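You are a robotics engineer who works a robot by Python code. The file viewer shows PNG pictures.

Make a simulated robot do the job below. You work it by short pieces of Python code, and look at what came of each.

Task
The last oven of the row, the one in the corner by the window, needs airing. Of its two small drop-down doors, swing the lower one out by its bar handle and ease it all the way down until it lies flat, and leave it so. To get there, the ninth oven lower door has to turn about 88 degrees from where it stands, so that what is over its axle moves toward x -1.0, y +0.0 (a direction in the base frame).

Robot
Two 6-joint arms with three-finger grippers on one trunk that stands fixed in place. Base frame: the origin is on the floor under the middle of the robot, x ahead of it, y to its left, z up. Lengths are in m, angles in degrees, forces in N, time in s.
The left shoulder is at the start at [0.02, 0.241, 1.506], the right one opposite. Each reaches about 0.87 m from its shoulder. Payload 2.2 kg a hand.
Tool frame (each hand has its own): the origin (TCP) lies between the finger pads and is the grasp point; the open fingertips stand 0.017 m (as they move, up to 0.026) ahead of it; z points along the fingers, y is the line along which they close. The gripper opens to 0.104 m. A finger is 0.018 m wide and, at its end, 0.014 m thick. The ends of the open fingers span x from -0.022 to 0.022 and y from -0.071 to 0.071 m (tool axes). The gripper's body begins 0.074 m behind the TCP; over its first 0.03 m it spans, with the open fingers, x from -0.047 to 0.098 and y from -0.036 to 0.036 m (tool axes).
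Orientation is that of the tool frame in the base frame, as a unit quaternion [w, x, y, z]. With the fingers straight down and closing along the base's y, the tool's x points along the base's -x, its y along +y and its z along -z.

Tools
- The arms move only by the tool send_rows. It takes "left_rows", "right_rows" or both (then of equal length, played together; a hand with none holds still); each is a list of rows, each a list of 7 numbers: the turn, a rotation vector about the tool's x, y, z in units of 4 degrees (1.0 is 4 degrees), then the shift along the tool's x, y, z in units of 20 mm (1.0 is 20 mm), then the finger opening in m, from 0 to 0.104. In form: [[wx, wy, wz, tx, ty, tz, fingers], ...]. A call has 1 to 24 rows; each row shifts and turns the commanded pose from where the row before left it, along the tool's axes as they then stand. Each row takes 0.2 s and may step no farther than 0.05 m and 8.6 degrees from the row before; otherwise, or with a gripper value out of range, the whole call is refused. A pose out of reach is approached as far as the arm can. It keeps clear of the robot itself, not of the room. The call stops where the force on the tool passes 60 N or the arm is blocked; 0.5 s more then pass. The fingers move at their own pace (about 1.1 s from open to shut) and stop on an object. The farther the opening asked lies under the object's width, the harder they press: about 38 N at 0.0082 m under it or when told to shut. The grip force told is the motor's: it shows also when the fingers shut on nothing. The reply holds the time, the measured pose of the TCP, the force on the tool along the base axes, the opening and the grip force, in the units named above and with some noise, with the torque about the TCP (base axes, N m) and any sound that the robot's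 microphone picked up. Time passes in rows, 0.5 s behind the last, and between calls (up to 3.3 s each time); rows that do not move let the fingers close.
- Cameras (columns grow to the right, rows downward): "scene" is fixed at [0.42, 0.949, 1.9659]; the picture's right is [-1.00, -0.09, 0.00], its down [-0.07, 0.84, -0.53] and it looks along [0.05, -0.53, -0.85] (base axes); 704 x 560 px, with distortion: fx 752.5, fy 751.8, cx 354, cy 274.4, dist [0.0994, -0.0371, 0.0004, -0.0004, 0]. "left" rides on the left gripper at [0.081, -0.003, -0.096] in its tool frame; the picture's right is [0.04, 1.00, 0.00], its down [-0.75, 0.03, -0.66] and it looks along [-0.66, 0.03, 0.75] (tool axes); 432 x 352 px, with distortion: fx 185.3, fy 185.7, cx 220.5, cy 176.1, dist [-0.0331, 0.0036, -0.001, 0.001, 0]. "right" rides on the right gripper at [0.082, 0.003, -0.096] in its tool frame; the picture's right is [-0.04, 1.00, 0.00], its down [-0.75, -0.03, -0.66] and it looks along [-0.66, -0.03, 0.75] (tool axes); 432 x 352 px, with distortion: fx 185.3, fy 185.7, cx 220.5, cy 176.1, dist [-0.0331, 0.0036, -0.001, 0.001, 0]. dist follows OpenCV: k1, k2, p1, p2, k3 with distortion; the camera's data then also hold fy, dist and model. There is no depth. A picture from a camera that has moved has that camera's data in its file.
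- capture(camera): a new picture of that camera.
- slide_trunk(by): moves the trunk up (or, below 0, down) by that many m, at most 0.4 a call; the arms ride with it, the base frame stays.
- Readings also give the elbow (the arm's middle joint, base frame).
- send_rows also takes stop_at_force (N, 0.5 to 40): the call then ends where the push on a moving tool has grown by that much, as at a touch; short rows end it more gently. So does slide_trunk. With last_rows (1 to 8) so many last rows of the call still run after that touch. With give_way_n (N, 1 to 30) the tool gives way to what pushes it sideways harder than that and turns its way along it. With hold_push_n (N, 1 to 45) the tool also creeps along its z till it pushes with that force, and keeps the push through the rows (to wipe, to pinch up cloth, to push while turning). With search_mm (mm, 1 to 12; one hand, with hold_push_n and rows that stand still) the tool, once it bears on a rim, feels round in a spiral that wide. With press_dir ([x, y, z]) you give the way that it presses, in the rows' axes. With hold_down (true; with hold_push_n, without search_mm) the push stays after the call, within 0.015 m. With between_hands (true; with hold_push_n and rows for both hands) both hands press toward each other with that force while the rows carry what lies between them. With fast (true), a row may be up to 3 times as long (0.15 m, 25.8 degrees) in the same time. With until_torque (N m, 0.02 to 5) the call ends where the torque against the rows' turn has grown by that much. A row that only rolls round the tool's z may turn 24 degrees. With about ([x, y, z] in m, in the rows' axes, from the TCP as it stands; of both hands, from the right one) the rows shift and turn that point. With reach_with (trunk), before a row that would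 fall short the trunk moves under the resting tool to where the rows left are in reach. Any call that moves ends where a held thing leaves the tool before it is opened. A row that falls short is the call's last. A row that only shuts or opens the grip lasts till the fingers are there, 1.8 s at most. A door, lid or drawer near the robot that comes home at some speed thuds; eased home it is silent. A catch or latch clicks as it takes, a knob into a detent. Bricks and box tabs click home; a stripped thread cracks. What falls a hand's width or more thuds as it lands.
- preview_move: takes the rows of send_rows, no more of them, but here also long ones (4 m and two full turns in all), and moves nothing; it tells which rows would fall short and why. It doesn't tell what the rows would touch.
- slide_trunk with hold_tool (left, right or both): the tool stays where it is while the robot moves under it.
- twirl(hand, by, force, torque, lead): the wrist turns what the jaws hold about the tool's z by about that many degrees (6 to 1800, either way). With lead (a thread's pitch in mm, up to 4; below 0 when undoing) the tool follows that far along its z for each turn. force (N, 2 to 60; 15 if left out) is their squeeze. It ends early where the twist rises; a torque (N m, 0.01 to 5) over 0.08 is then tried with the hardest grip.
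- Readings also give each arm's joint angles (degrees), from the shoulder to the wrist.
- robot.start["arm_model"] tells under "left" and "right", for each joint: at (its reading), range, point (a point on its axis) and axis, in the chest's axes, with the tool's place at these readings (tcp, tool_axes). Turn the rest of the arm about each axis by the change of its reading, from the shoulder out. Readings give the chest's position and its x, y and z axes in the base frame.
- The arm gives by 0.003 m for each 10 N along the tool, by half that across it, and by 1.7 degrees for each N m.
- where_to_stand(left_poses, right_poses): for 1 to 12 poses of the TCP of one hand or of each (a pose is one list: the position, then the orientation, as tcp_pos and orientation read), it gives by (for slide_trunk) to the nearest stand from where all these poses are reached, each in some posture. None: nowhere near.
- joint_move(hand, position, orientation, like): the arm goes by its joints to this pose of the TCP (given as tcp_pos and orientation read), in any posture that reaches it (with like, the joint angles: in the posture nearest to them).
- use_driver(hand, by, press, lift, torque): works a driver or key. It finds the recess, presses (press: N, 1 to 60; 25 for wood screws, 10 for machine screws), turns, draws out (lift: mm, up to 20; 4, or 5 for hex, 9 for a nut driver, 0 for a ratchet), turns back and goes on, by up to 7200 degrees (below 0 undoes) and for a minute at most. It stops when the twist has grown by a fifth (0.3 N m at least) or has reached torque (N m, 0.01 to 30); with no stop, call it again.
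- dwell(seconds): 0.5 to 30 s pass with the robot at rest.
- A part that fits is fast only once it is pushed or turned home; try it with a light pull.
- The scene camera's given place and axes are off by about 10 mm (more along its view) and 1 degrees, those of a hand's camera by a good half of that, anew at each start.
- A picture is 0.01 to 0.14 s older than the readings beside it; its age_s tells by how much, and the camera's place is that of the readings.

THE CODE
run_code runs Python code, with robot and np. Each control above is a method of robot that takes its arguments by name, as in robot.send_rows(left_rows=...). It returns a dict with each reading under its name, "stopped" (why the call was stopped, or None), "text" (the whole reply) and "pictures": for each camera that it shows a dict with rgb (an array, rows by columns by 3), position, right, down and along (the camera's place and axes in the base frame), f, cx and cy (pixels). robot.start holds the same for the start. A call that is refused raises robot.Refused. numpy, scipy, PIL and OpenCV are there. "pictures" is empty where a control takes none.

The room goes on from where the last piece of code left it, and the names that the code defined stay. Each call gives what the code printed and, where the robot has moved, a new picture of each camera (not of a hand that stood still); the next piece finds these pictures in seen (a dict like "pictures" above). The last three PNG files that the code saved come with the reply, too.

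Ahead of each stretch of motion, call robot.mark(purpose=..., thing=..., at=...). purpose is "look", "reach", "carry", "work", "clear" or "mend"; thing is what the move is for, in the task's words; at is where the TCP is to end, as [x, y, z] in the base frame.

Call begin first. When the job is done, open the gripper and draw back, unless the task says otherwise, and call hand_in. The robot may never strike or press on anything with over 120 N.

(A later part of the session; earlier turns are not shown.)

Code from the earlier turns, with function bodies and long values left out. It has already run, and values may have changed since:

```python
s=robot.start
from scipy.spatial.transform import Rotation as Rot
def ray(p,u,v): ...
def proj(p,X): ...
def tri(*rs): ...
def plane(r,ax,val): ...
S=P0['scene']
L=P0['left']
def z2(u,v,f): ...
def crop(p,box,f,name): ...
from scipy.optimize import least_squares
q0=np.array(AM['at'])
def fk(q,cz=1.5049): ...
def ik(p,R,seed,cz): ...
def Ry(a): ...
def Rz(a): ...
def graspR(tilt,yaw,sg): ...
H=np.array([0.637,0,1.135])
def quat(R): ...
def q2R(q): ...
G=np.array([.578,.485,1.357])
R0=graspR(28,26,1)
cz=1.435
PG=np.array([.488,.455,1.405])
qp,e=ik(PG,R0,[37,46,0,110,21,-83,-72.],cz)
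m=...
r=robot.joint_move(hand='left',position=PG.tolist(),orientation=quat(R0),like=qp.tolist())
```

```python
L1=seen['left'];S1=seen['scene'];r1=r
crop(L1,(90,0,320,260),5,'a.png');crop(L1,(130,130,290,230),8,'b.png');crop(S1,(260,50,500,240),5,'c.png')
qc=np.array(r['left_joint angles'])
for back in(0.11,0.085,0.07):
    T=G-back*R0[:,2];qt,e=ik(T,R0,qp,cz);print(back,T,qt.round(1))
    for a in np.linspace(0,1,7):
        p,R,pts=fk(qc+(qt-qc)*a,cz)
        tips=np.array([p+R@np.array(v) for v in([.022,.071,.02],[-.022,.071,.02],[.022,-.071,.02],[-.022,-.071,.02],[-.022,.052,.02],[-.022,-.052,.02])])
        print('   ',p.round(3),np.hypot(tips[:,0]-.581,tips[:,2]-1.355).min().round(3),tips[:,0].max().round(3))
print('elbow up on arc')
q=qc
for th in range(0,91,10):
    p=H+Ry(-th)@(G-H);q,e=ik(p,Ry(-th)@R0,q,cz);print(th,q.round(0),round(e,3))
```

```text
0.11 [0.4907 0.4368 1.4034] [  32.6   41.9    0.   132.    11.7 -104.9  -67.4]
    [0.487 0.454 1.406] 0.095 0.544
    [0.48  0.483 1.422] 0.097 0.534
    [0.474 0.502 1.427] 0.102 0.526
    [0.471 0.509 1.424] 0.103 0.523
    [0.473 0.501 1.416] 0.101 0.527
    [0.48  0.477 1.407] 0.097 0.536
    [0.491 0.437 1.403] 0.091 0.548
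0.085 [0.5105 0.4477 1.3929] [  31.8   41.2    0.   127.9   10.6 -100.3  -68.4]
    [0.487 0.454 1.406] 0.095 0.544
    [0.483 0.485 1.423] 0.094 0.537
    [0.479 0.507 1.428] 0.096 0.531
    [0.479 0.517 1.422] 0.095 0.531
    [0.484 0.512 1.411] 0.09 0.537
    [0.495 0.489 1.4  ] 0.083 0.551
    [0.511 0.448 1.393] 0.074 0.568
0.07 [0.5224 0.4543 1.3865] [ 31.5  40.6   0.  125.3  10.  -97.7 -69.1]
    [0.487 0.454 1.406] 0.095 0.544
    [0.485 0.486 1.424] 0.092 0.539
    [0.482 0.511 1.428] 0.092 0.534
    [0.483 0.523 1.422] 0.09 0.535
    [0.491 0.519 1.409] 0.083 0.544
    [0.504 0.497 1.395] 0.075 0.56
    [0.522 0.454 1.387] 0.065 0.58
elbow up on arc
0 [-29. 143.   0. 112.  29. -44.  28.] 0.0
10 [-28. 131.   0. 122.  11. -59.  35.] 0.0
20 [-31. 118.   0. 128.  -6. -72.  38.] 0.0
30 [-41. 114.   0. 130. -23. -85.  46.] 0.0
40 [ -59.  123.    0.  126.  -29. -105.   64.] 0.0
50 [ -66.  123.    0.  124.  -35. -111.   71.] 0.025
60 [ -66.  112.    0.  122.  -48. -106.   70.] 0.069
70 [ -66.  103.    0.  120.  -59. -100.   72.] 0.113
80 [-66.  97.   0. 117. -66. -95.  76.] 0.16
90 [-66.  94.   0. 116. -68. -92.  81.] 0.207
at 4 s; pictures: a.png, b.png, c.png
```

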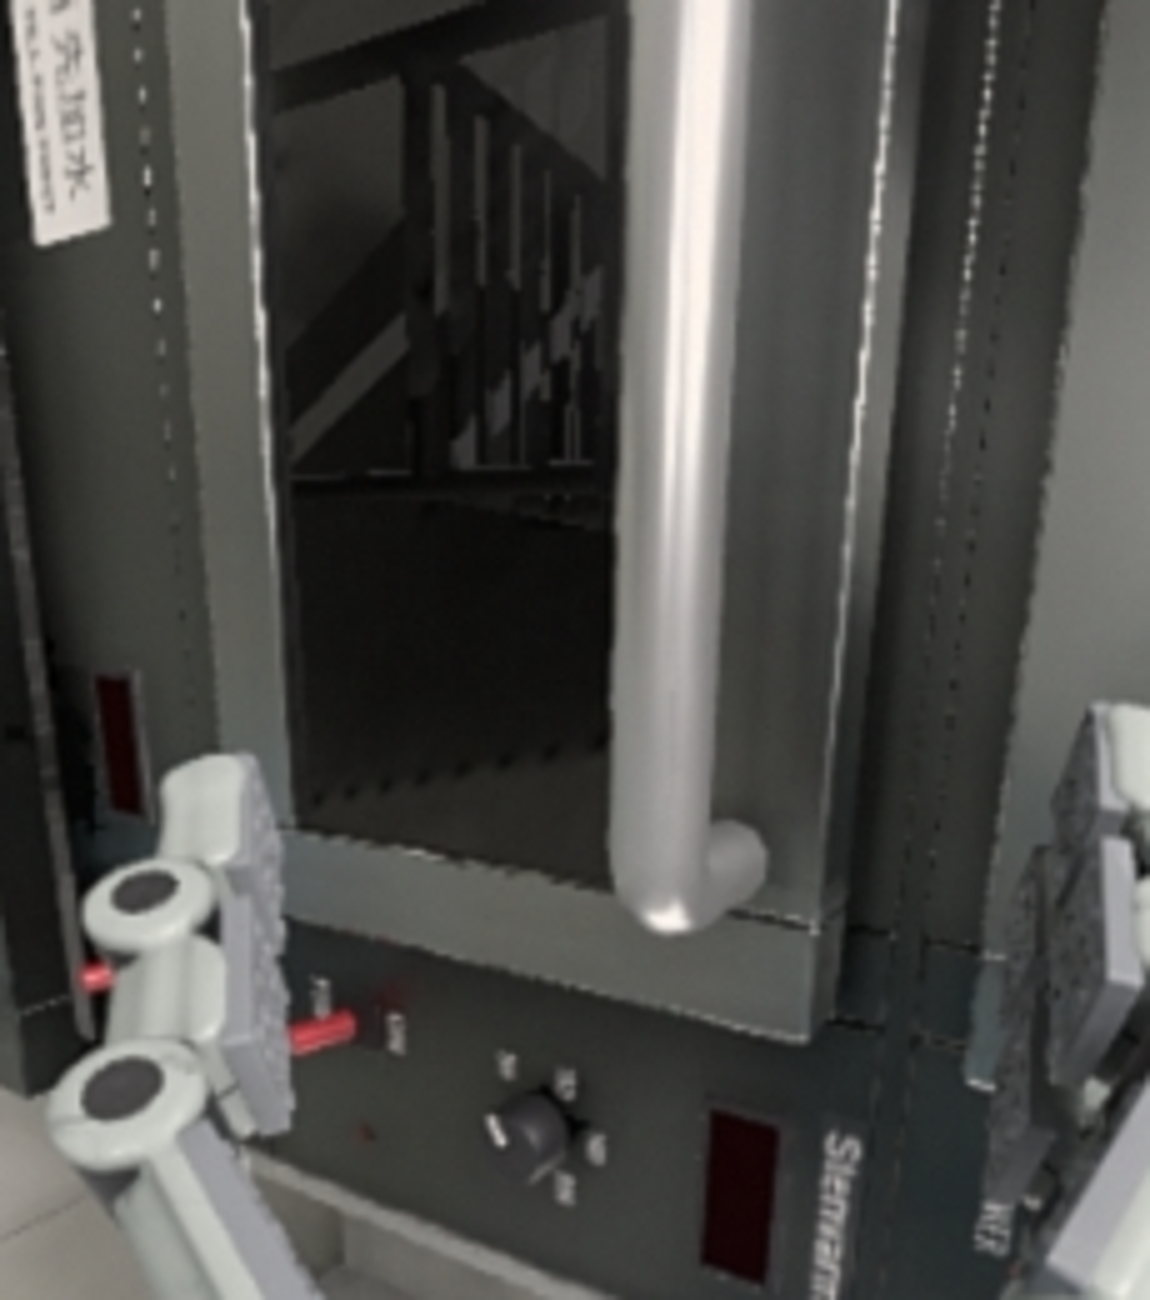

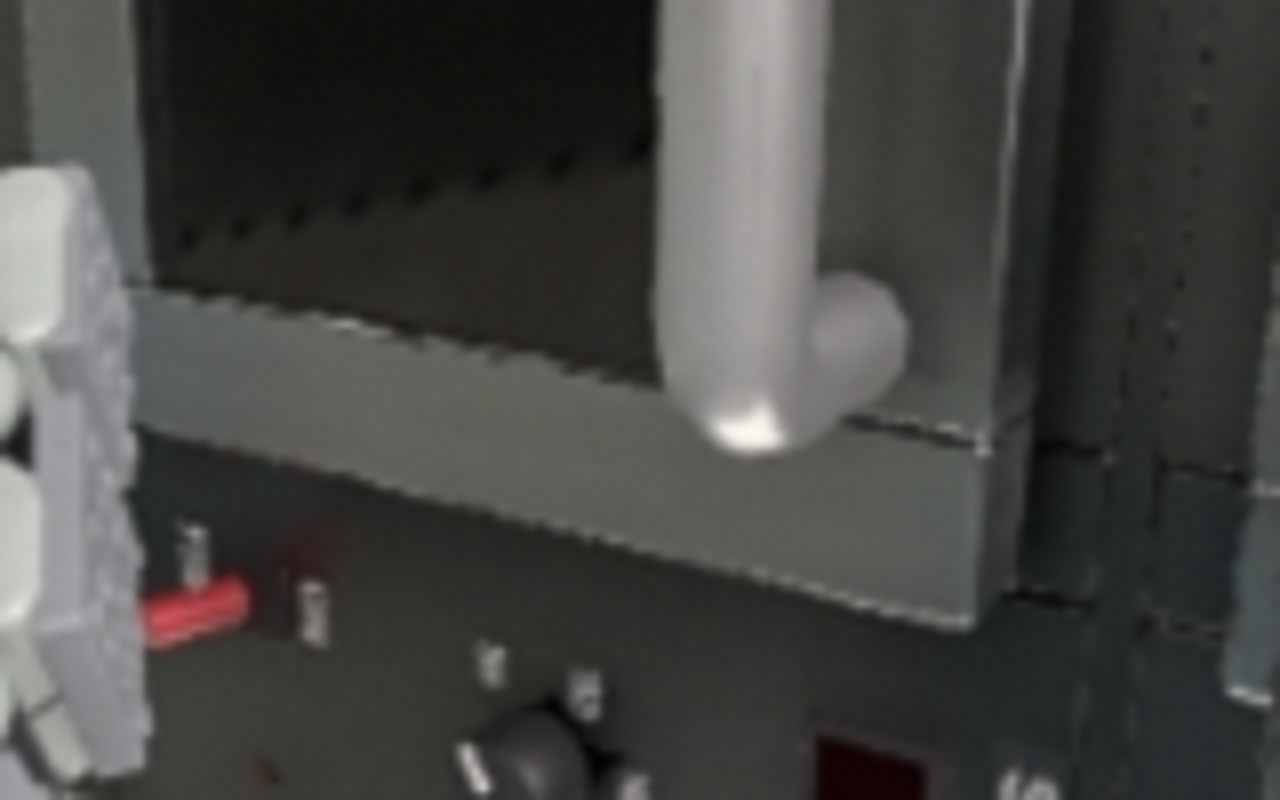

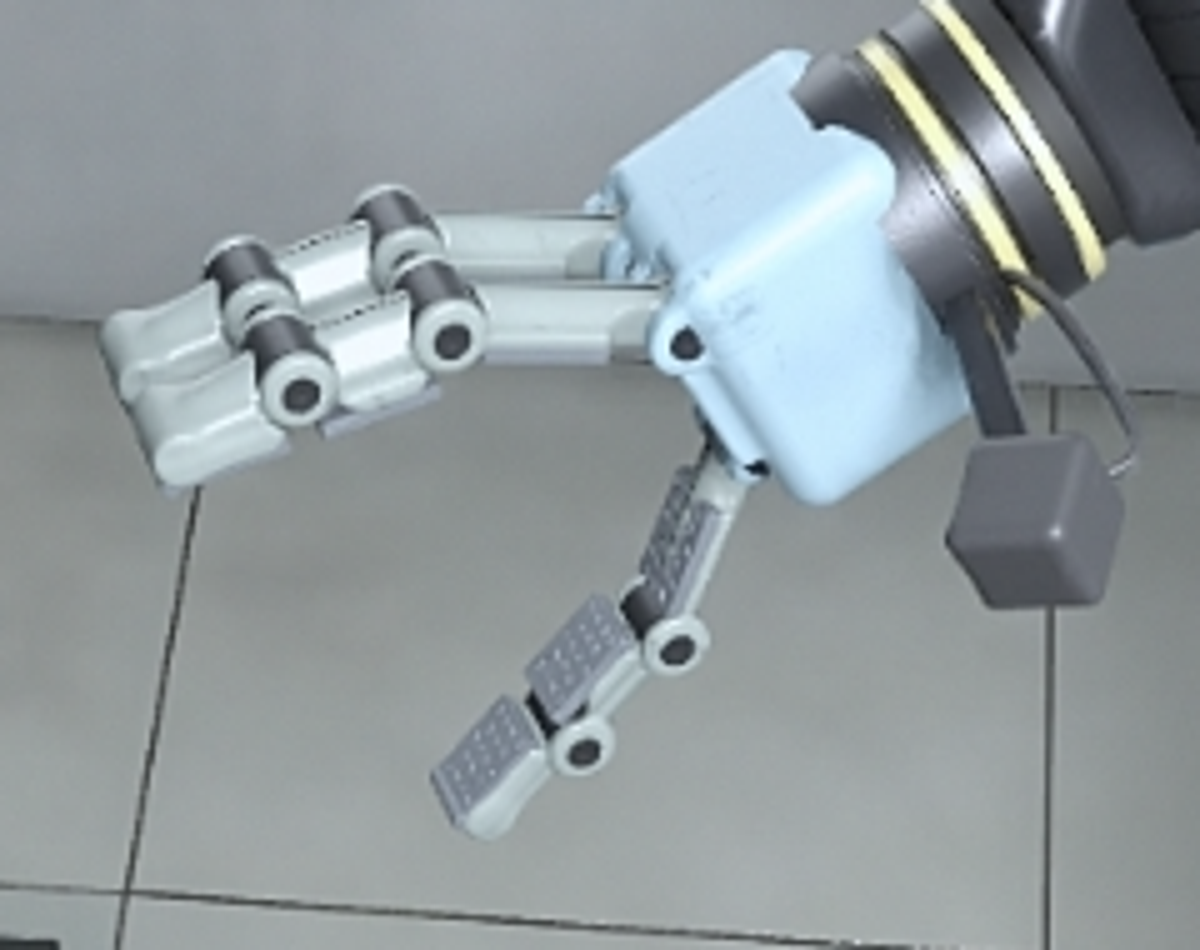

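```python
def adj(p,d):
    B=np.stack([p['right'],p['down'],p['along']],1);B2=B@Rot.from_rotvec(d[3:]).as_matrix()
    o=dict(p);o['position']=np.array(p['position'])+B@d[:3];o['right'],o['down'],o['along']=B2.T;return o
pts_obs={'tl':{'L0':(155.1,219.5),'L1':(251,208),'S':(209.5,107.1)},
'seam':{'L0':(173.3,219.9),'L1':(252.6,185.5),'S':(201.1,131.7)},
'win':{'L0':(188.5,155.5),'L1':(148.5,165)},
'foot':{'L0':(183.8,208.6),'L1':(235.6,170.3),'S':(202.5,162.5)},
'foot2':{'L0':(374.5,212.3),'S':(95,548.5)},
'big':{'L0':(147.7,116.7),'S':(271,238)},
'lab1':{'L0':(260.5,135),'L1':(96.7,48.7)},'lab2':{'L0':(263.3,143.5),'L1':(111.7,44.3)},
'disp':{'L0':(199.3,136.3),'L1':(113.5,148.5)},
'red3':{'S':(205.7,10.7),'L0':(108.7,255.7)}}
line_obs={'bar':[('L0',(230,193.6)),('L0',(367,196.7)),('L1',(227.7,0)),('L1',(221.9,159.5)),('S',(220.9,299.5)),('S',(246.2,183.5))],
'bot':[('L0',(177,147.3)),('L0',(345.5,152.6)),('L1',(122.5,0)),('L1',(133.5,148))],
'top':[('L0',(155.1,219.5)),('L0',(405.8,223.9)),('L1',(251,208)),('L1',(268.5,0)),('S',(209.5,107.1))]}
cams={'L0':L,'L1':L1,'S':S}
X0=[tri(*[ray(cams[c],*uv) for c,uv in o.items()])[0] for o in pts_obs.values()]
p1=np.array(r1['left_tcp_pos']);R1=q2R(r1['left_orientation']);p0=np.array(s['left_tcp_pos']);R00=q2R(s['left_orientation'])
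known=[(p1+R1@[0,-.052,.017],(260+450/5-.5,50+797/5-.5)),(p0+R00@[0,.062,.017],(413,199))]
def f(x):
    C={'L0':adj(L,x[:6]),'L1':adj(L1,x[:6]),'S':adj(S,x[6:12])}
    o=[x[:3]/.004,x[3:6]/.007,x[6:9]/.008,x[9:12]/.012,[x[12]/.01]]
    for i,(k,ob) in enumerate(line_obs.items()):
        A=np.array([x[13+2*i],.485,x[14+2*i]]);D=np.array([x[12],1,0])
        for c,uv in ob:
            oo,d=ray(C[c],*uv);n=np.cross(d,D);n/=np.linalg.norm(n);o.append([n@(A-oo)/.001])
    for i,(k,ob) in enumerate(pts_obs.items()):
        for c,uv in ob.items():o.append((proj(C[c],x[19+3*i:22+3*i])[0]-uv)/.7)
    for X,uv in known:o.append((proj(C['S'],X)[0]-uv)/3)
    o.append([(x[15]-x[17])/.002])
    return np.concatenate(o)
x0=np.r_[np.zeros(13),.581,1.355,.627,1.13,.627,1.386,np.ravel(X0)]
sol=least_squares(f,x0,x_scale=.01,loss='soft_l1');x=sol.x
print(sol.cost,x[:13]);print('bar',x[13:15],'bot',x[15:17],'top',x[17:19])
for k,X in zip(pts_obs,x[19:].reshape(-1,3)):print(k,X)
print(sol.fun.round(1))
```

```text
9.220279471938822 [ 0.0002 -0.0025  0.0024 -0.0108 -0.0093  0.0022 -0.0014 -0.0074 -0.0017  0.0128 -0.0029 -0.0173 -0.0022]
bar [0.582 1.357] bot [0.633  1.1294] top [0.6328 1.3838]
tl [0.6331 0.3678 1.3837]
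seam [0.6351 0.4027 1.3823]
win [0.636 0.404 1.166]
foot [0.6346 0.4208 1.3542]
foot2 [0.6306 0.82   1.3581]
big [0.6296 0.2197 0.9375]
lab1 [0.6393 0.6296 1.0296]
lab2 [0.6516 0.6365 1.0623]
disp [0.6518 0.4228 1.0314]
red3 [0.6375 0.3065 1.457 ]
[ 0.  -0.6  0.6 -1.5 -1.3  0.3 -0.2 -0.9 -0.2  1.1 -0.2 -1.4 -0.2 -0.4 -0.4  0.6  0.1  0.9 -0.4 -0.1 -0.2  0.1  0.2 -0.2  0.1 -0.1  0.1  0.1 -0.  -0.3 -0.2
 -0.6  0.1 -0.5  0.  -0.  -0.3 -0.5  0.  -0.4  0.2  0.2 -0.1  0.2  1.2 -0.  -0.2  0.4 -0.  -0.2 -0.5  1.   0.2  0.2 -0.3  0.4  0.1  0.2 -0.1  0.2 -0.1 -0.1
  0.1 -0.1  0.   0.   0.7  0.5 -0.3  0.5 -0.1  0.7 -0.9  0.6 -2.1 -0.5  0.3  0.2  0.1]
at 4 s; pictures: none, as the robot has not moved
```

```python
CAL=x.copy()
G=np.array([.578,.479,1.359])
T=G-0.068*R0[:,2];qt,e=ik(T,R0,qp,cz);print(T,qt)
robot.mark(purpose='reach',thing='bar handle of the ninth oven lower door',at=T.tolist())
r=robot.joint_move(hand='left',position=T.tolist(),orientation=quat(R0),like=qt.tolist());print(r['text'])
```

```text
[0.524  0.4492 1.3877] [ 32.3258  38.5474   0.     125.3397   8.3696 -98.5496 -70.5781]
t: 5.3
left_tcp_pos: [0.5238, 0.4501, 1.3865]
left_orientation: [0.216, 0.508, 0.672, 0.493]
left_ft_force: [-0.9, 0.2, 0.5]
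left_wrist_torque: [-0.01, 0.01, -0.02]
left_width: 0.104
left_finger_force: 0.0
left_joint angles: [-18.0, 141.7, 0.0, 125.6, 34.7, -51.1, 23.4]
left_elbow: [0.1344, 0.4566, 1.6815]
right_tcp_pos: [0.5145, -0.2412, 1.0469]
right_orientation: [0.0, -0.001, 1.0, 0.0]
right_ft_force: [-1.0, 0.6, -0.3]
right_wrist_torque: [0.0, -0.01, 0.02]
right_width: 0.104
right_finger_force: 0.1
right_joint angles: [29.5, 0.0, 0.0, 85.9, 0.0, -115.3, 0.0]
right_elbow: [0.218, -0.2392, 1.1504]
trunk travel left (down, up): [-0.627, 0.114]
chest position: [0.0012, 0.0019, 1.4342]
chest axes: [[1.0, 0.0001, -0.0026], [-0.0001, 1.0, -0.0005], [0.0026, 0.0005, 1.0]]
at 5 s; pictures: scene, left
```

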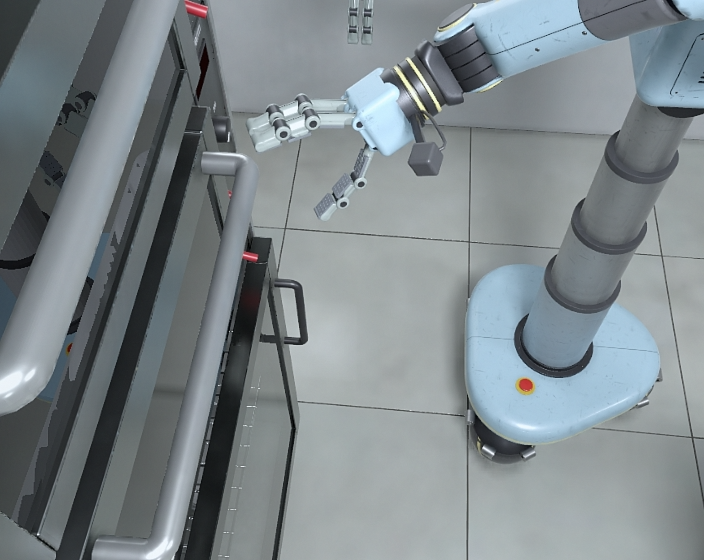

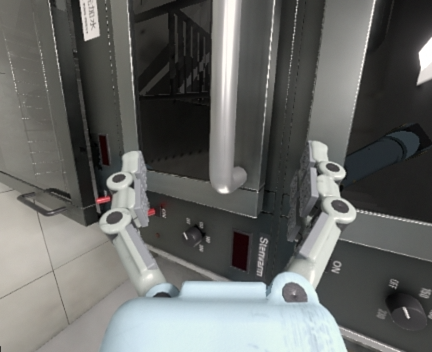

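```python
L2=seen['left'];S2=seen['scene'];r2=r
def pose(r):return np.array(r['left_tcp_pos']),q2R(r['left_orientation'])
def rows_from(p,R,poses):
    rows=[]
    for pp,RR,w in poses:
        rows.append([*map(float,np.degrees(Rot.from_matrix(R.T@RR).as_rotvec())/4),*map(float,R.T@(pp-p)/.02),float(w)]);p,R=pp,RR
    return rows
H=np.array([.643,0,1.135])
p,R=pose(r)
def arc(G,R0,ths,w=0.03,H_=None):
    H_=H if H_ is None else H_
    return [(H_+Ry(-t)@(G-H_),Ry(-t)@R0,w) for t in ths]
print(robot.preview_move(left_rows=rows_from(p,R,arc(G,R0,range(0,91,5))))['text'])
for dy in(-.05,):
  for tilt in (28,15,0):
    Tt=G+[0,dy,0];Rt=graspR(tilt,26,1)
    print(tilt,ik(Tt,Rt,qp,cz),ik(Tt,Rt,r['left_joint angles'],cz))
    print(robot.preview_move(left_rows=rows_from(p,R,[(Tt,Rt,.05)]))['text'])
```

```text
left hand would fall short: row 10, 11, 12, 13, 14, 15, 16, 17, 18, 19 (row 10: joint 1, 5 at its end (1 is at the shoulder); short by 0.005 m and 1.0 degrees; another posture of the arm reaches the last pose; with reach_with the robot looks for a place from which the rows are in reach)
28 (array([ 34.6455,  24.2159,   0.    , 116.0389,  -4.1449, -91.5957, -79.2132]), np.float64(1.7349878482420166e-15)) (array([-28.0526, 147.    ,   0.    , 117.8447,  25.4758, -44.1712,  35.8019]), np.float64(0.020973952417309247))
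left hand would fall short: row 1 (row 1: joint 2 at its end (1 is at the shoulder); short by 0.041 m and 0.0 degrees; another posture of the arm reaches the last pose; with reach_with the robot looks for a place from which the rows are in reach)
15 (array([ 26.8274,  26.1745,   0.    , 119.193 ,  -7.6083, -76.8434, -68.889 ]), np.float64(4.499049738892287e-16)) (array([-33.0257, 147.    ,   0.    , 120.2849,  11.3882, -58.2986,  52.2   ]), np.float64(0.015151430754999353))
left hand would fall short: row 1 (row 1: joint 2 at its end (1 is at the shoulder); short by 0.033 m and 6.0 degrees; another posture of the arm reaches the last pose; with reach_with the robot looks for a place from which the rows are in reach)
0 (array([ 19.2693,  26.1239,   0.    , 119.1141, -17.8945, -58.8389, -54.9807]), np.float64(5.477453006243186e-16)) (array([-40.5529, 147.    ,   0.    , 120.2266,   0.1303, -75.4424,  65.5405]), np.float64(0.015299212632799286))
left hand would fall short: row 1 (row 1: joint 2 at its end (1 is at the shoulder); short by 0.026 m and 11.0 degrees; another posture of the arm reaches the last pose; with reach_with the robot looks for a place from which the rows are in reach)
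at 5 s; pictures: scene
```

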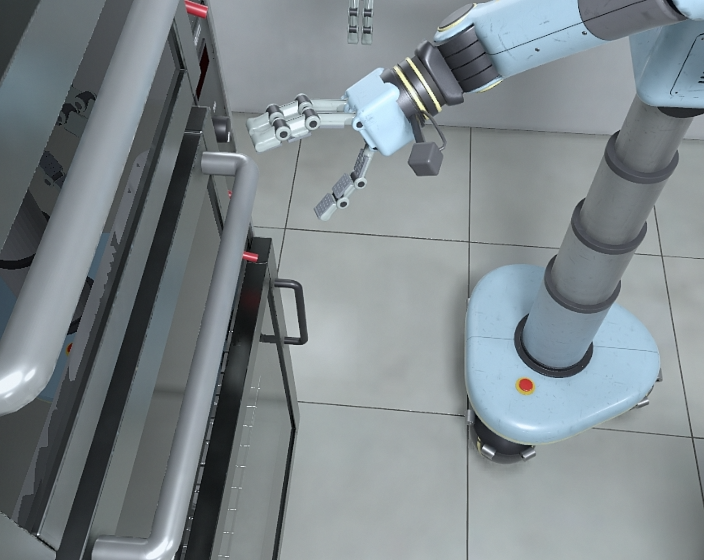

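```python
qc=np.array(r['left_joint angles'])
T2=np.array([.526,.418,1.3865]);qt,e=ik(T2,R0,qp,cz);print(qt,e,ik(T2,R0,qc,cz))
print(robot.preview_move(left_rows=rows_from(p,R,[(T2,R0,.104)]))['text'])
md=9;mx=0
for a in np.linspace(0,1,11):
    pp,RR,pts=fk(qc+(qt-qc)*a,cz)
    tips=np.array([pp+RR@np.array([xx,yy,.02]) for xx in(-.022,.022) for yy in(.071,.052,-.052,-.071)])
    d=np.hypot(tips[:,0]-.582,tips[:,2]-1.357).min();md=min(md,d);mx=max(mx,tips[:,0].max())
    print('   ',pp.round(3),d.round(3),tips[:,0].max().round(3))
assert md>.04 and mx<.6
robot.mark(purpose='reach',thing='bar handle of the ninth oven lower door',at=T2.tolist())
try:
    r=robot.joint_move(hand='left',position=T2.tolist(),orientation=quat(R0),like=[round(float(v),1) for v in qt]);print(r['text'])
except robot.Refused as ex: print('refused',ex)
```

```text
[  34.2536   28.1588    0.      126.7816   -0.6434 -102.0648  -77.434 ] 2.0441295130332404e-15 (array([-19.1517, 147.    ,   0.    , 127.4665,  33.0643, -49.6695,  30.5756]), np.float64(0.008794915880653901))
left hand would fall short: row 1 (row 1: joint 2 at its end (1 is at the shoulder); short by 0.014 m and 0.0 degrees; another posture of the arm reaches the last pose; with reach_with the robot looks for a place from which the rows are in reach)
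    [0.523 0.449 1.389] 0.065 0.581
    [0.515 0.48  1.409] 0.063 0.57
    [0.506 0.507 1.42 ] 0.069 0.558
    [0.497 0.528 1.424] 0.076 0.548
    [0.491 0.541 1.421] 0.081 0.541
    [0.488 0.545 1.414] 0.084 0.538
    [0.489 0.54  1.404] 0.084 0.54
    [0.494 0.525 1.394] 0.082 0.547
    [0.504 0.499 1.386] 0.073 0.558
    [0.515 0.464 1.383] 0.064 0.571
    [0.526 0.418 1.387] 0.063 0.584
refused it found no way there; nothing moved
at 5 s; pictures: scene
```

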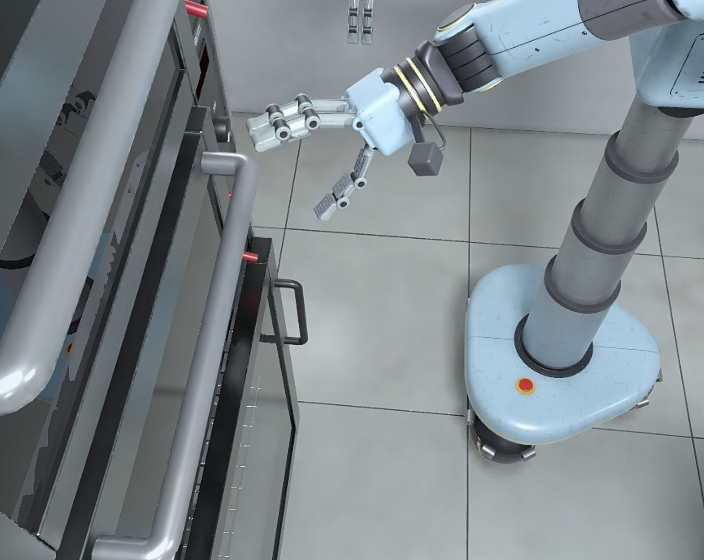

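```python
def pathchk(qa,qb):
    md=9;mx=0;zs=[]
    for a in np.linspace(0,1,21):
        pp,RR,pts=fk(qa+(qb-qa)*a,cz);zs.append(pp)
        tips=np.array([pp+RR@np.array([xx,yy,.02]) for xx in(-.022,.022) for yy in(.071,.052,-.052,-.071)])
        md=min(md,np.hypot(tips[:,0]-.582,tips[:,2]-1.357).min());mx=max(mx,tips[:,0].max())
    zs=np.array(zs)
    return md,mx,zs[:,2].min(),zs[:,1].max()
done=False
for tilt in(18,8,0):
    Rt=graspR(tilt,26,1);Tt=G-0.07*Rt[:,2]
    for yy in np.arange(.445,.38,-.005):
        Tt[1]=yy
        if ik(Tt,Rt,qc,cz)[1]>.007:break
    qt,e=ik(Tt,Rt,qp,cz);c=pathchk(qc,qt);print(tilt,Tt,qt.round(1),np.round(c,3))
    if c[0]<.035 or c[1]>.6:continue
    robot.mark(purpose='reach',thing='bar handle of the ninth oven lower door',at=Tt.tolist())
    try:
        r=robot.joint_move(hand='left',position=Tt.tolist(),orientation=quat(Rt),like=[round(float(v),1) for v in qt]);print(r['text']);done=True;break
    except robot.Refused as ex: print('refused',ex)
```

```text
18 [0.5182 0.405  1.3784] [ 25.9  27.4   0.  131.9  -5.9 -91.3 -70.6] [0.065 0.581 1.375 0.513]
refused it found no way there; nothing moved
8 [0.5157 0.4    1.3678] [ 17.4  26.7   0.  133.6 -12.9 -77.6 -62.6] [0.064 0.581 1.363 0.49 ]
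refused it found no way there; nothing moved
0 [0.5151 0.405  1.359 ] [ 11.1  27.9   0.  132.5 -19.6 -66.  -52.9] [0.059 0.581 1.354 0.479]
refused it found no way there; nothing moved
at 5 s; pictures: scene
```

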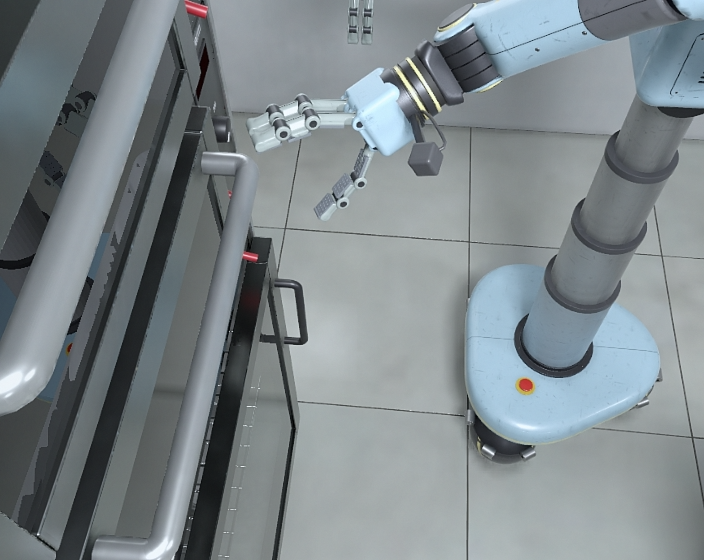

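```python
from scipy.spatial.transform import Slerp
def seg(pa,Ra,pb,Rb,n,wa=.104,wb=None):
    wb=wa if wb is None else wb
    sl=Slerp([0,1],Rot.from_matrix([Ra,Rb]))
    return [(pa+(pb-pa)*a,sl(a).as_matrix(),wa+(wb-wa)*a) for a in np.arange(1,n+1)/n]
for via,tilt,yaw in[((.49,.50,1.39),28,0),((.48,.50,1.39),28,0),((.46,.50,1.39),28,0),((.51,.50,1.37),10,0),((.49,.50,1.37),10,0),((.46,.56,1.39),28,20)]:
    via=np.array(via);Rv=graspR(tilt,yaw,1)
    ps=seg(p,R,via,Rv,6)+seg(via,Rv,G,R0,6)+arc(G,R0,range(10,91,10))
    qq,e=ik(via,Rv,qc,cz)
    print(via,tilt,yaw,qq.round(0),round(e,4),robot.preview_move(left_rows=rows_from(p,R,ps))['text'])
```

```text
[0.49 0.5  1.39] 28 0 [ 14.  90.   0. 115.  66. -54. -56.] 0.0371 left hand would fall short: row 4, 5, 6, 7, 8 (row 4: the arm can't take that pose from this posture; short by 0.01 m and 4.0 degrees; another posture of the arm reaches the last pose; with reach_with the robot looks for a place from which the rows are in reach)
[0.48 0.5  1.39] 28 0 [ 15.  90.   0. 116.  66. -57. -55.] 0.044 left hand would fall short: row 4, 5, 6, 7, 8 (row 4: the arm can't take that pose from this posture; short by 0.014 m and 5.0 degrees; another posture of the arm reaches the last pose; with reach_with the robot looks for a place from which the rows are in reach)
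[0.46 0.5  1.39] 28 0 [ 17.  90.   0. 118.  66. -62. -54.] 0.0574 left hand would fall short: row 3, 4, 5, 6, 7, 8 (row 3: the arm can't take that pose from this posture; short by 0.007 m and 2.0 degrees; another posture of the arm reaches the last pose; with reach_with the robot looks for a place from which the rows are in reach)
[0.51 0.5  1.37] 10 0 [ -5.  90.   0. 118.  11. -35. -10.] 0.0478 left hand would fall short: row 4, 5, 6, 7, 8 (row 4: the arm can't take that pose from this posture; short by 0.012 m and 7.0 degrees; another posture of the arm reaches the last pose; with reach_with the robot looks for a place from which the rows are in reach)
[0.49 0.5  1.37] 10 0 [ -5.  90.   0. 122.  10. -42.  -8.] 0.0634 left hand would fall short: row 3, 4, 5, 6, 7, 8 (row 3: the arm can't take that pose from this posture; short by 0.007 m and 3.0 degrees; another posture of the arm reaches the last pose; with reach_with the robot looks for a place from which the rows are in reach)
[0.46 0.56 1.39] 28 20 [ 13.  90.   0. 120.  44. -72. -39.] 0.0444 left hand would fall short: row 4, 5, 6, 7, 8 (row 4: the arm can't take that pose from this posture; short by 0.023 m and 1.0 degrees; another posture of the arm reaches the last pose; with reach_with the robot looks for a place from which the rows are in reach)
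at 5 s; pictures: scene
```

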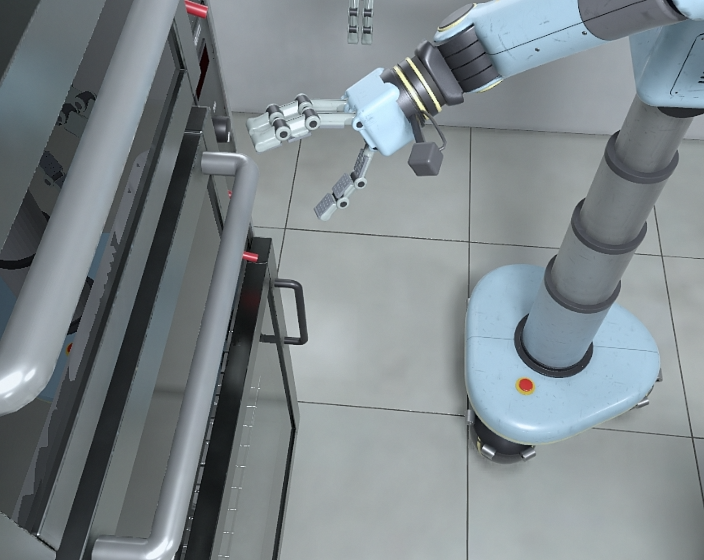

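```python
T3=G-0.05*R0[:,2]
for via,tilt,yaw in[((.51,.47,1.39),26,12),((.51,.475,1.39),26,10),((.505,.48,1.39),26,10),((.505,.485,1.39),26,8),((.50,.49,1.39),26,6)]:
    via=np.array(via);Rv=graspR(tilt,yaw,1)
    for n in(5,8):
        ps=seg(p,R,via,Rv,n)+seg(via,Rv,T3,R0,n)+arc(G,R0,range(0,91,15))
        qq,e=ik(via,Rv,qc,cz)
        print(via,tilt,yaw,n,qq.round(0),round(e,4),robot.preview_move(left_rows=rows_from(p,R,ps))['text'][:170])
```

```text
[0.51 0.47 1.39] 26 12 5 [  5.  95.   0. 125.  41. -54. -28.] 0.0 every row is in reach
[0.51 0.47 1.39] 26 12 8 [  5.  95.   0. 125.  41. -54. -28.] 0.0 every row is in reach
[0.51  0.475 1.39 ] 26 10 5 [  9.  90.   0. 124.  44. -56. -36.] 0.0048 left hand would fall short: row 5 (row 5: the arm can't take that pose from this posture; short by 0.004 m and 2.0 degrees; another posture of the arm reaches the last po
[0.51  0.475 1.39 ] 26 10 8 [  9.  90.   0. 124.  44. -56. -36.] 0.0048 left hand would fall short: row 8 (row 8: the arm can't take that pose from this posture; short by 0.003 m and 2.0 degrees; another posture of the arm reaches the last po
[0.505 0.48  1.39 ] 26 10 5 [  9.  90.   0. 124.  44. -57. -36.] 0.0099 left hand would fall short: row 5, 14, 15, 16, 17 (row 5: the arm can't take that pose from this posture; short by 0.007 m and 3.0 degrees; another posture of the arm rea
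[0.505 0.48  1.39 ] 26 10 8 [  9.  90.   0. 124.  44. -57. -36.] 0.0099 left hand would fall short: row 8 (row 8: the arm can't take that pose from this posture; short by 0.007 m and 3.0 degrees; another posture of the arm reaches the last po
[0.505 0.485 1.39 ] 26 8 5 [ 10.  90.   0. 122.  47. -55. -39.] 0.015 left hand would fall short: row 4, 5, 6 (row 4: the arm can't take that pose from this posture; short by 0.004 m and 2.0 degrees; another posture of the arm reaches the l
[0.505 0.485 1.39 ] 26 8 8 [ 10.  90.   0. 122.  47. -55. -39.] 0.015 left hand would fall short: row 7, 8, 9 (row 7: the arm can't take that pose from this posture; short by 0.007 m and 2.0 degrees; another posture of the arm reaches the l
[0.5  0.49 1.39] 26 6 5 [ 11.  90.   0. 120.  51. -55. -42.] 0.0231 left hand would fall short: row 4, 5, 6 (row 4: the arm can't take that pose from this posture; short by 0.008 m and 3.0 degrees; another posture of the arm reaches the l
[0.5  0.49 1.39] 26 6 8 [ 11.  90.   0. 120.  51. -55. -42.] 0.0231 left hand would fall short: row 6, 7, 8, 9, 10 (row 6: the arm can't take that pose from this posture; short by 0.005 m and 2.0 degrees; another posture of the arm reache
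at 5 s; pictures: scene
```

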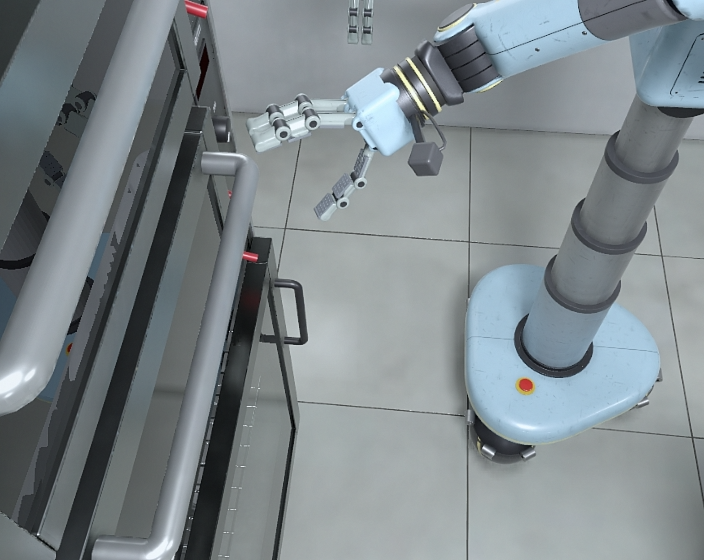

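```python
via=np.array([.51,.472,1.39]);Rv=graspR(26,11,1)
robot.mark(purpose='reach',thing='bar handle of the ninth oven lower door',at=T3.tolist())
r=robot.send_rows(left_rows=rows_from(p,R,seg(p,R,via,Rv,7,.104,.07)))
def show(r):
    print(r['stopped'],{k[5:]:r[k] for k in r if k.startswith('left_')},r.get('chest position'))
    print([l for l in r['text'].split('\n') if not l.startswith(('left_','right_','chest','trunk'))])
show(r)
p,R=pose(r)
for n in(7,8,6,9):
    ps=seg(p,R,T3,R0,n,.07,.05)
    t=robot.preview_move(left_rows=rows_from(p,R,ps+arc(G,R0,range(0,91,10))))['text'];print(n,t)
    if t.startswith('every'):
        r=robot.send_rows(left_rows=rows_from(p,R,ps));show(r);break
```

```text
None {'tcp_pos': [0.5116, 0.4697, 1.3903], 'orientation': [0.312, 0.56, 0.636, 0.431], 'ft_force': [0.1, -0.5, -1.2], 'wrist_torque': [-0.01, 0.01, 0.01], 'width': 0.0698, 'finger_force': 0.1, 'joint angles': [7.7, 91.6, 0.0, 125.1, 41.7, -55.9, -32.1], 'elbow': [0.0507, 0.5818, 1.4485]} [0.0021, -0.0009, 1.4368]
['t: 7.6', "left joints allow a turn about the tool's z of: [140.0, -210.0]"]
7 every row is in reach
None {'tcp_pos': [0.5378, 0.4568, 1.379], 'orientation': [0.219, 0.507, 0.673, 0.492], 'ft_force': [0.6, 0.0, 0.0], 'wrist_torque': [0.01, 0.01, 0.01], 'width': 0.0496, 'finger_force': 0.1, 'joint angles': [32.1, 38.4, 0.0, 122.7, 8.0, -95.4, -70.8], 'elbow': [0.1923, 0.4545, 1.2232]} [0.0017, 0.0003, 1.4353]
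['t: 9.5', "left joints allow a turn about the tool's z of: [100.0, -240.0]"]
at 9 s; pictures: scene, left
```

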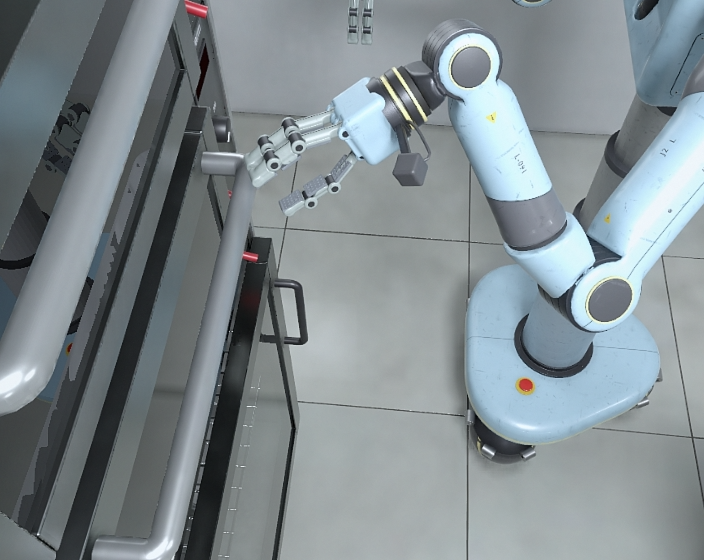

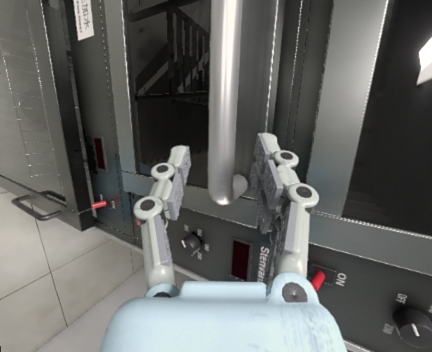

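```python
L3=seen['left']
print(proj(adj(L3,CAL[:6]),np.array([[.582,y,1.357] for y in(.43,.48,.55)])))
p,R=pose(r)
robot.mark(purpose='reach',thing='bar handle of the ninth oven lower door',at=G.tolist())
r=robot.send_rows(left_rows=rows_from(p,R,seg(p,R,G,R0,5,.05,.045)),stop_at_force=8);show(r)
if r['stopped'] is None:
    r=robot.send_rows(left_rows=[[0,0,0,0,0,0,0.0]]);show(r)
```

```text
[[221.484  188.0255]
 [223.3435 135.1345]
 [226.5118  46.4776]]
None {'tcp_pos': [0.5779, 0.4783, 1.3607], 'orientation': [0.22, 0.508, 0.672, 0.492], 'ft_force': [-0.7, -0.6, -0.1], 'wrist_torque': [-0.02, -0.01, 0.02], 'width': 0.0469, 'finger_force': 0.1, 'joint angles': [33.1, 36.0, 0.0, 113.3, 6.0, -87.1, -73.5], 'elbow': [0.197, 0.4427, 1.214]} [0.0017, 0.0007, 1.4353]
['t: 12.2', "left joints allow a turn about the tool's z of: [90.0, -240.0]"]
None {'tcp_pos': [0.5781, 0.4784, 1.3603], 'orientation': [0.219, 0.509, 0.671, 0.492], 'ft_force': [-0.9, 1.6, 0.0], 'mean force': [0.23, 0.57, -0.28], 'wrist_torque': [0.13, 0.04, -0.07], 'width': 0.026, 'finger_force': 38.0, 'joint angles': [33.2, 35.8, 0.0, 113.3, 5.9, -87.2, -73.8], 'elbow': [0.1985, 0.4406, 1.2164]} [0.0013, -0.0001, 1.4353]
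['t: 13.0', "left joints allow a turn about the tool's z of: [90.0, -240.0]"]
at 13 s; pictures: scene, left
```

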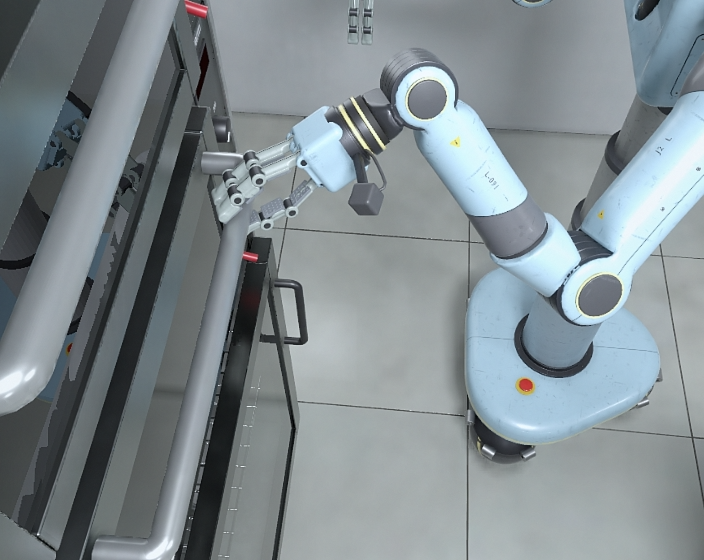

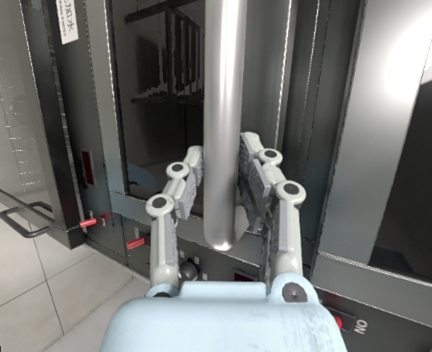

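```python
L4=seen['left'];S4=seen['scene'];log=[(0,r)]
END=arc(G,R0,[88])[0][0]
robot.mark(purpose='work',thing='ninth oven lower door',at=END.tolist())
ps=arc(G,R0,[1,3,6,9,12,15,18,20],0.0)
r=robot.send_rows(left_rows=rows_from(G,R0,ps));show(r);log.append((20,r));cp,cR=ps[-1][:2];print(cp,quat(cR))
```

```text
None {'tcp_pos': [0.5062, 0.4795, 1.3252], 'orientation': [0.334, 0.418, 0.618, 0.576], 'ft_force': [5.2, -0.8, -0.5], 'wrist_torque': [0.42, -0.29, -0.06], 'width': 0.0258, 'finger_force': 37.8, 'joint angles': [-0.2, 59.9, 0.0, 128.9, -8.0, -64.7, -27.5], 'elbow': [0.0529, 0.5393, 1.2626]} [0.0026, 0.001, 1.4349]
['t: 15.0', "left joints allow a turn about the tool's z of: [140.0, -200.0]"]
[0.5053 0.479  1.3233] [0.3319665256201494, 0.41562693777745346, 0.6243382303428863, 0.5720614028176843]
at 15 s; pictures: scene, left
```

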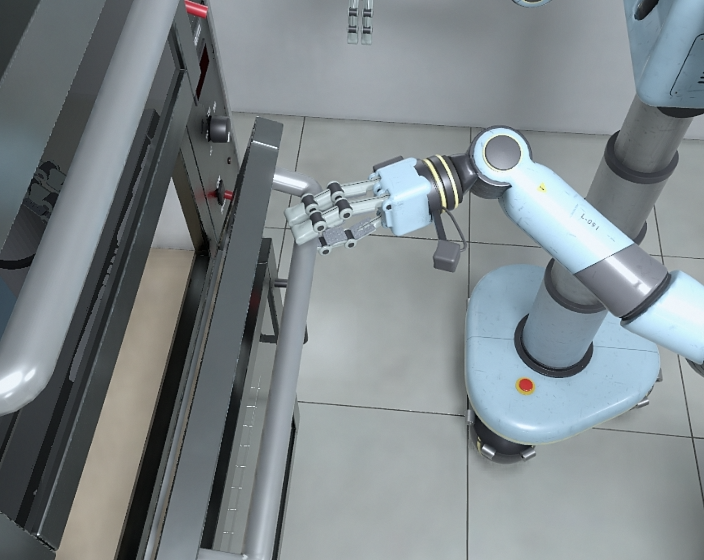

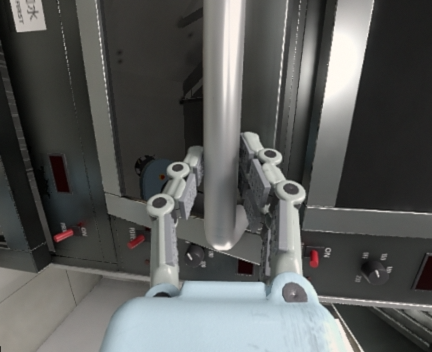

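```python
L5=seen['left'];S5=seen['scene']
ps=arc(G,R0,[22,25,28,31,34,37,40,43,45],0.0)
rows=rows_from(cp,cR,ps)
r=robot.send_rows(left_rows=rows);show(r);log.append((45,r));cp,cR=ps[-1][:2];print(cp,quat(cR))
```

```text
None {'tcp_pos': [0.4368, 0.4784, 1.2497], 'orientation': [0.456, 0.282, 0.533, 0.655], 'ft_force': [-3.3, -0.6, 0.3], 'wrist_torque': [0.43, -0.1, 0.25], 'width': 0.0258, 'finger_force': 37.9, 'joint angles': [-22.8, 47.4, 0.0, 123.2, -66.8, -52.5, 18.4], 'elbow': [-0.0409, 0.4931, 1.2062]} [0.0003, 0.0004, 1.4349]
['t: 17.1', "left joints allow a turn about the tool's z of: [190.0, -150.0]"]
[0.4386 0.479  1.2474] [0.4592291190026415, 0.2819581706288636, 0.5376882147304864, 0.6484593973531609]
at 17 s; pictures: scene, left
```

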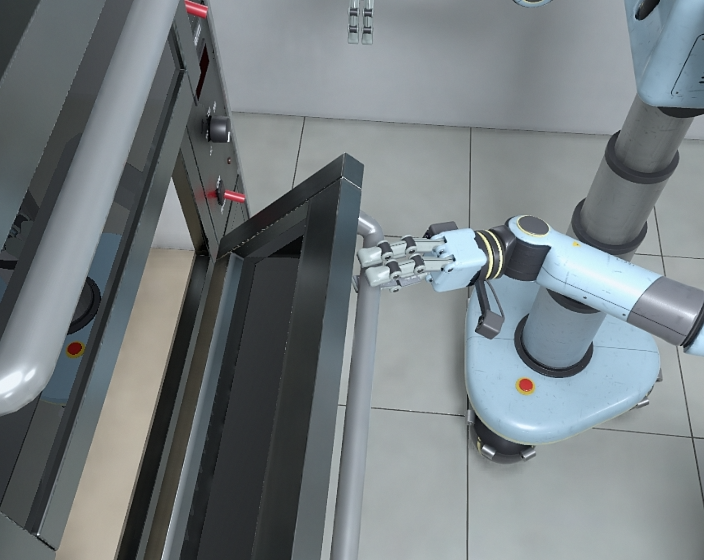

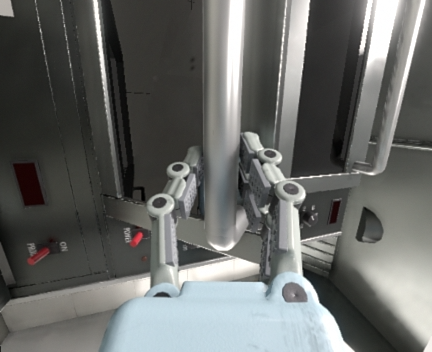

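```python
L6=seen['left'];S6=seen['scene']
def arc2(ths,drs):
    o=[]
    for t,dr in zip(ths,drs):
        v=Ry(-t)@(G-H);u=v*[1,0,1];u/=np.linalg.norm(u);o.append((H+v+dr*u,Ry(-t)@R0,0.0))
    return o
ths=[47,50,53,56,59,62,65,68,71,73.5,75]
ps=arc2(ths,np.linspace(.0002,.002,len(ths)))
r=robot.send_rows(left_rows=rows_from(cp,cR,ps));show(r);log.append((75,r));cp,cR=ps[-1][:2];print(cp,quat(cR))
```

```text
None {'tcp_pos': [0.4015, 0.4777, 1.1306], 'orientation': [0.578, 0.101, 0.396, 0.706], 'ft_force': [-10.2, 1.1, 0.4], 'wrist_torque': [0.26, -0.16, 0.62], 'width': 0.0252, 'finger_force': 38.2, 'joint angles': [-11.6, 20.3, 0.0, 83.4, -132.2, -67.4, 79.9], 'elbow': [-0.0168, 0.358, 1.1121]} [0.0005, 0.0004, 1.4348]
['t: 19.7', "left joints allow a turn about the tool's z of: [250.0, -90.0]"]
[0.4078 0.479  1.1301] [0.5827452165280511, 0.10451703693293804, 0.4005096910359036, 0.6993398236842794]
at 20 s; pictures: scene, left
```

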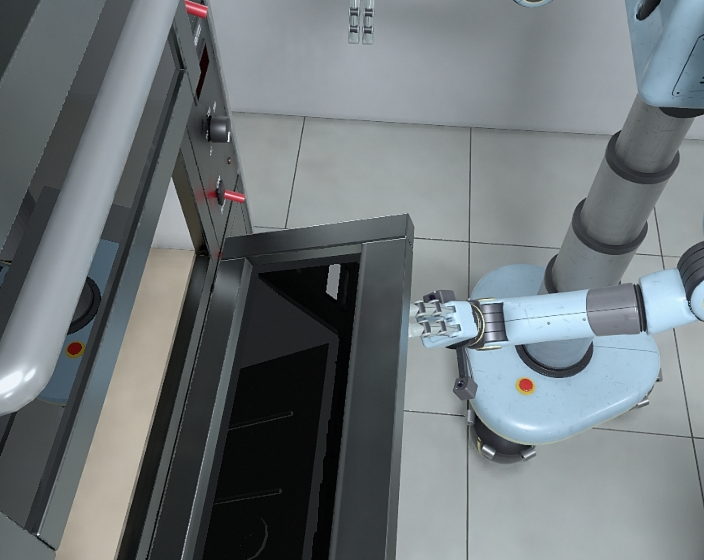

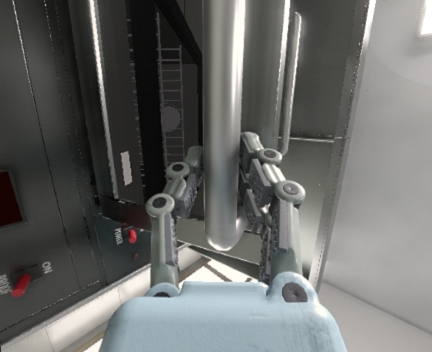

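```python
L7=seen['left'];S7=seen['scene']
PP=np.array([np.array(rr['left_tcp_pos'])[[0,2]]+1e-4*np.array(rr['left_ft_force'])[[0,2]] for _,rr in log])
fit=least_squares(lambda x:np.linalg.norm(PP-x[:2],axis=1)-x[2],[.643,1.135,.235]);print(fit.x,fit.fun)
print(np.degrees(np.arctan2(fit.x[0]-PP[:,0],PP[:,1]-fit.x[1])))
crop(S5,(180,90,330,280),6,'a.png');crop(S6,(190,130,390,290),6,'b.png');crop(S7,(190,180,440,300),6,'c.png')
```

```text
[0.6522 1.1194 0.252 ] [ 0. -0.  0. -0.]
[17.1272 35.2751 58.8753 87.4545]
at 20 s; pictures: a.png, b.png, c.png
```

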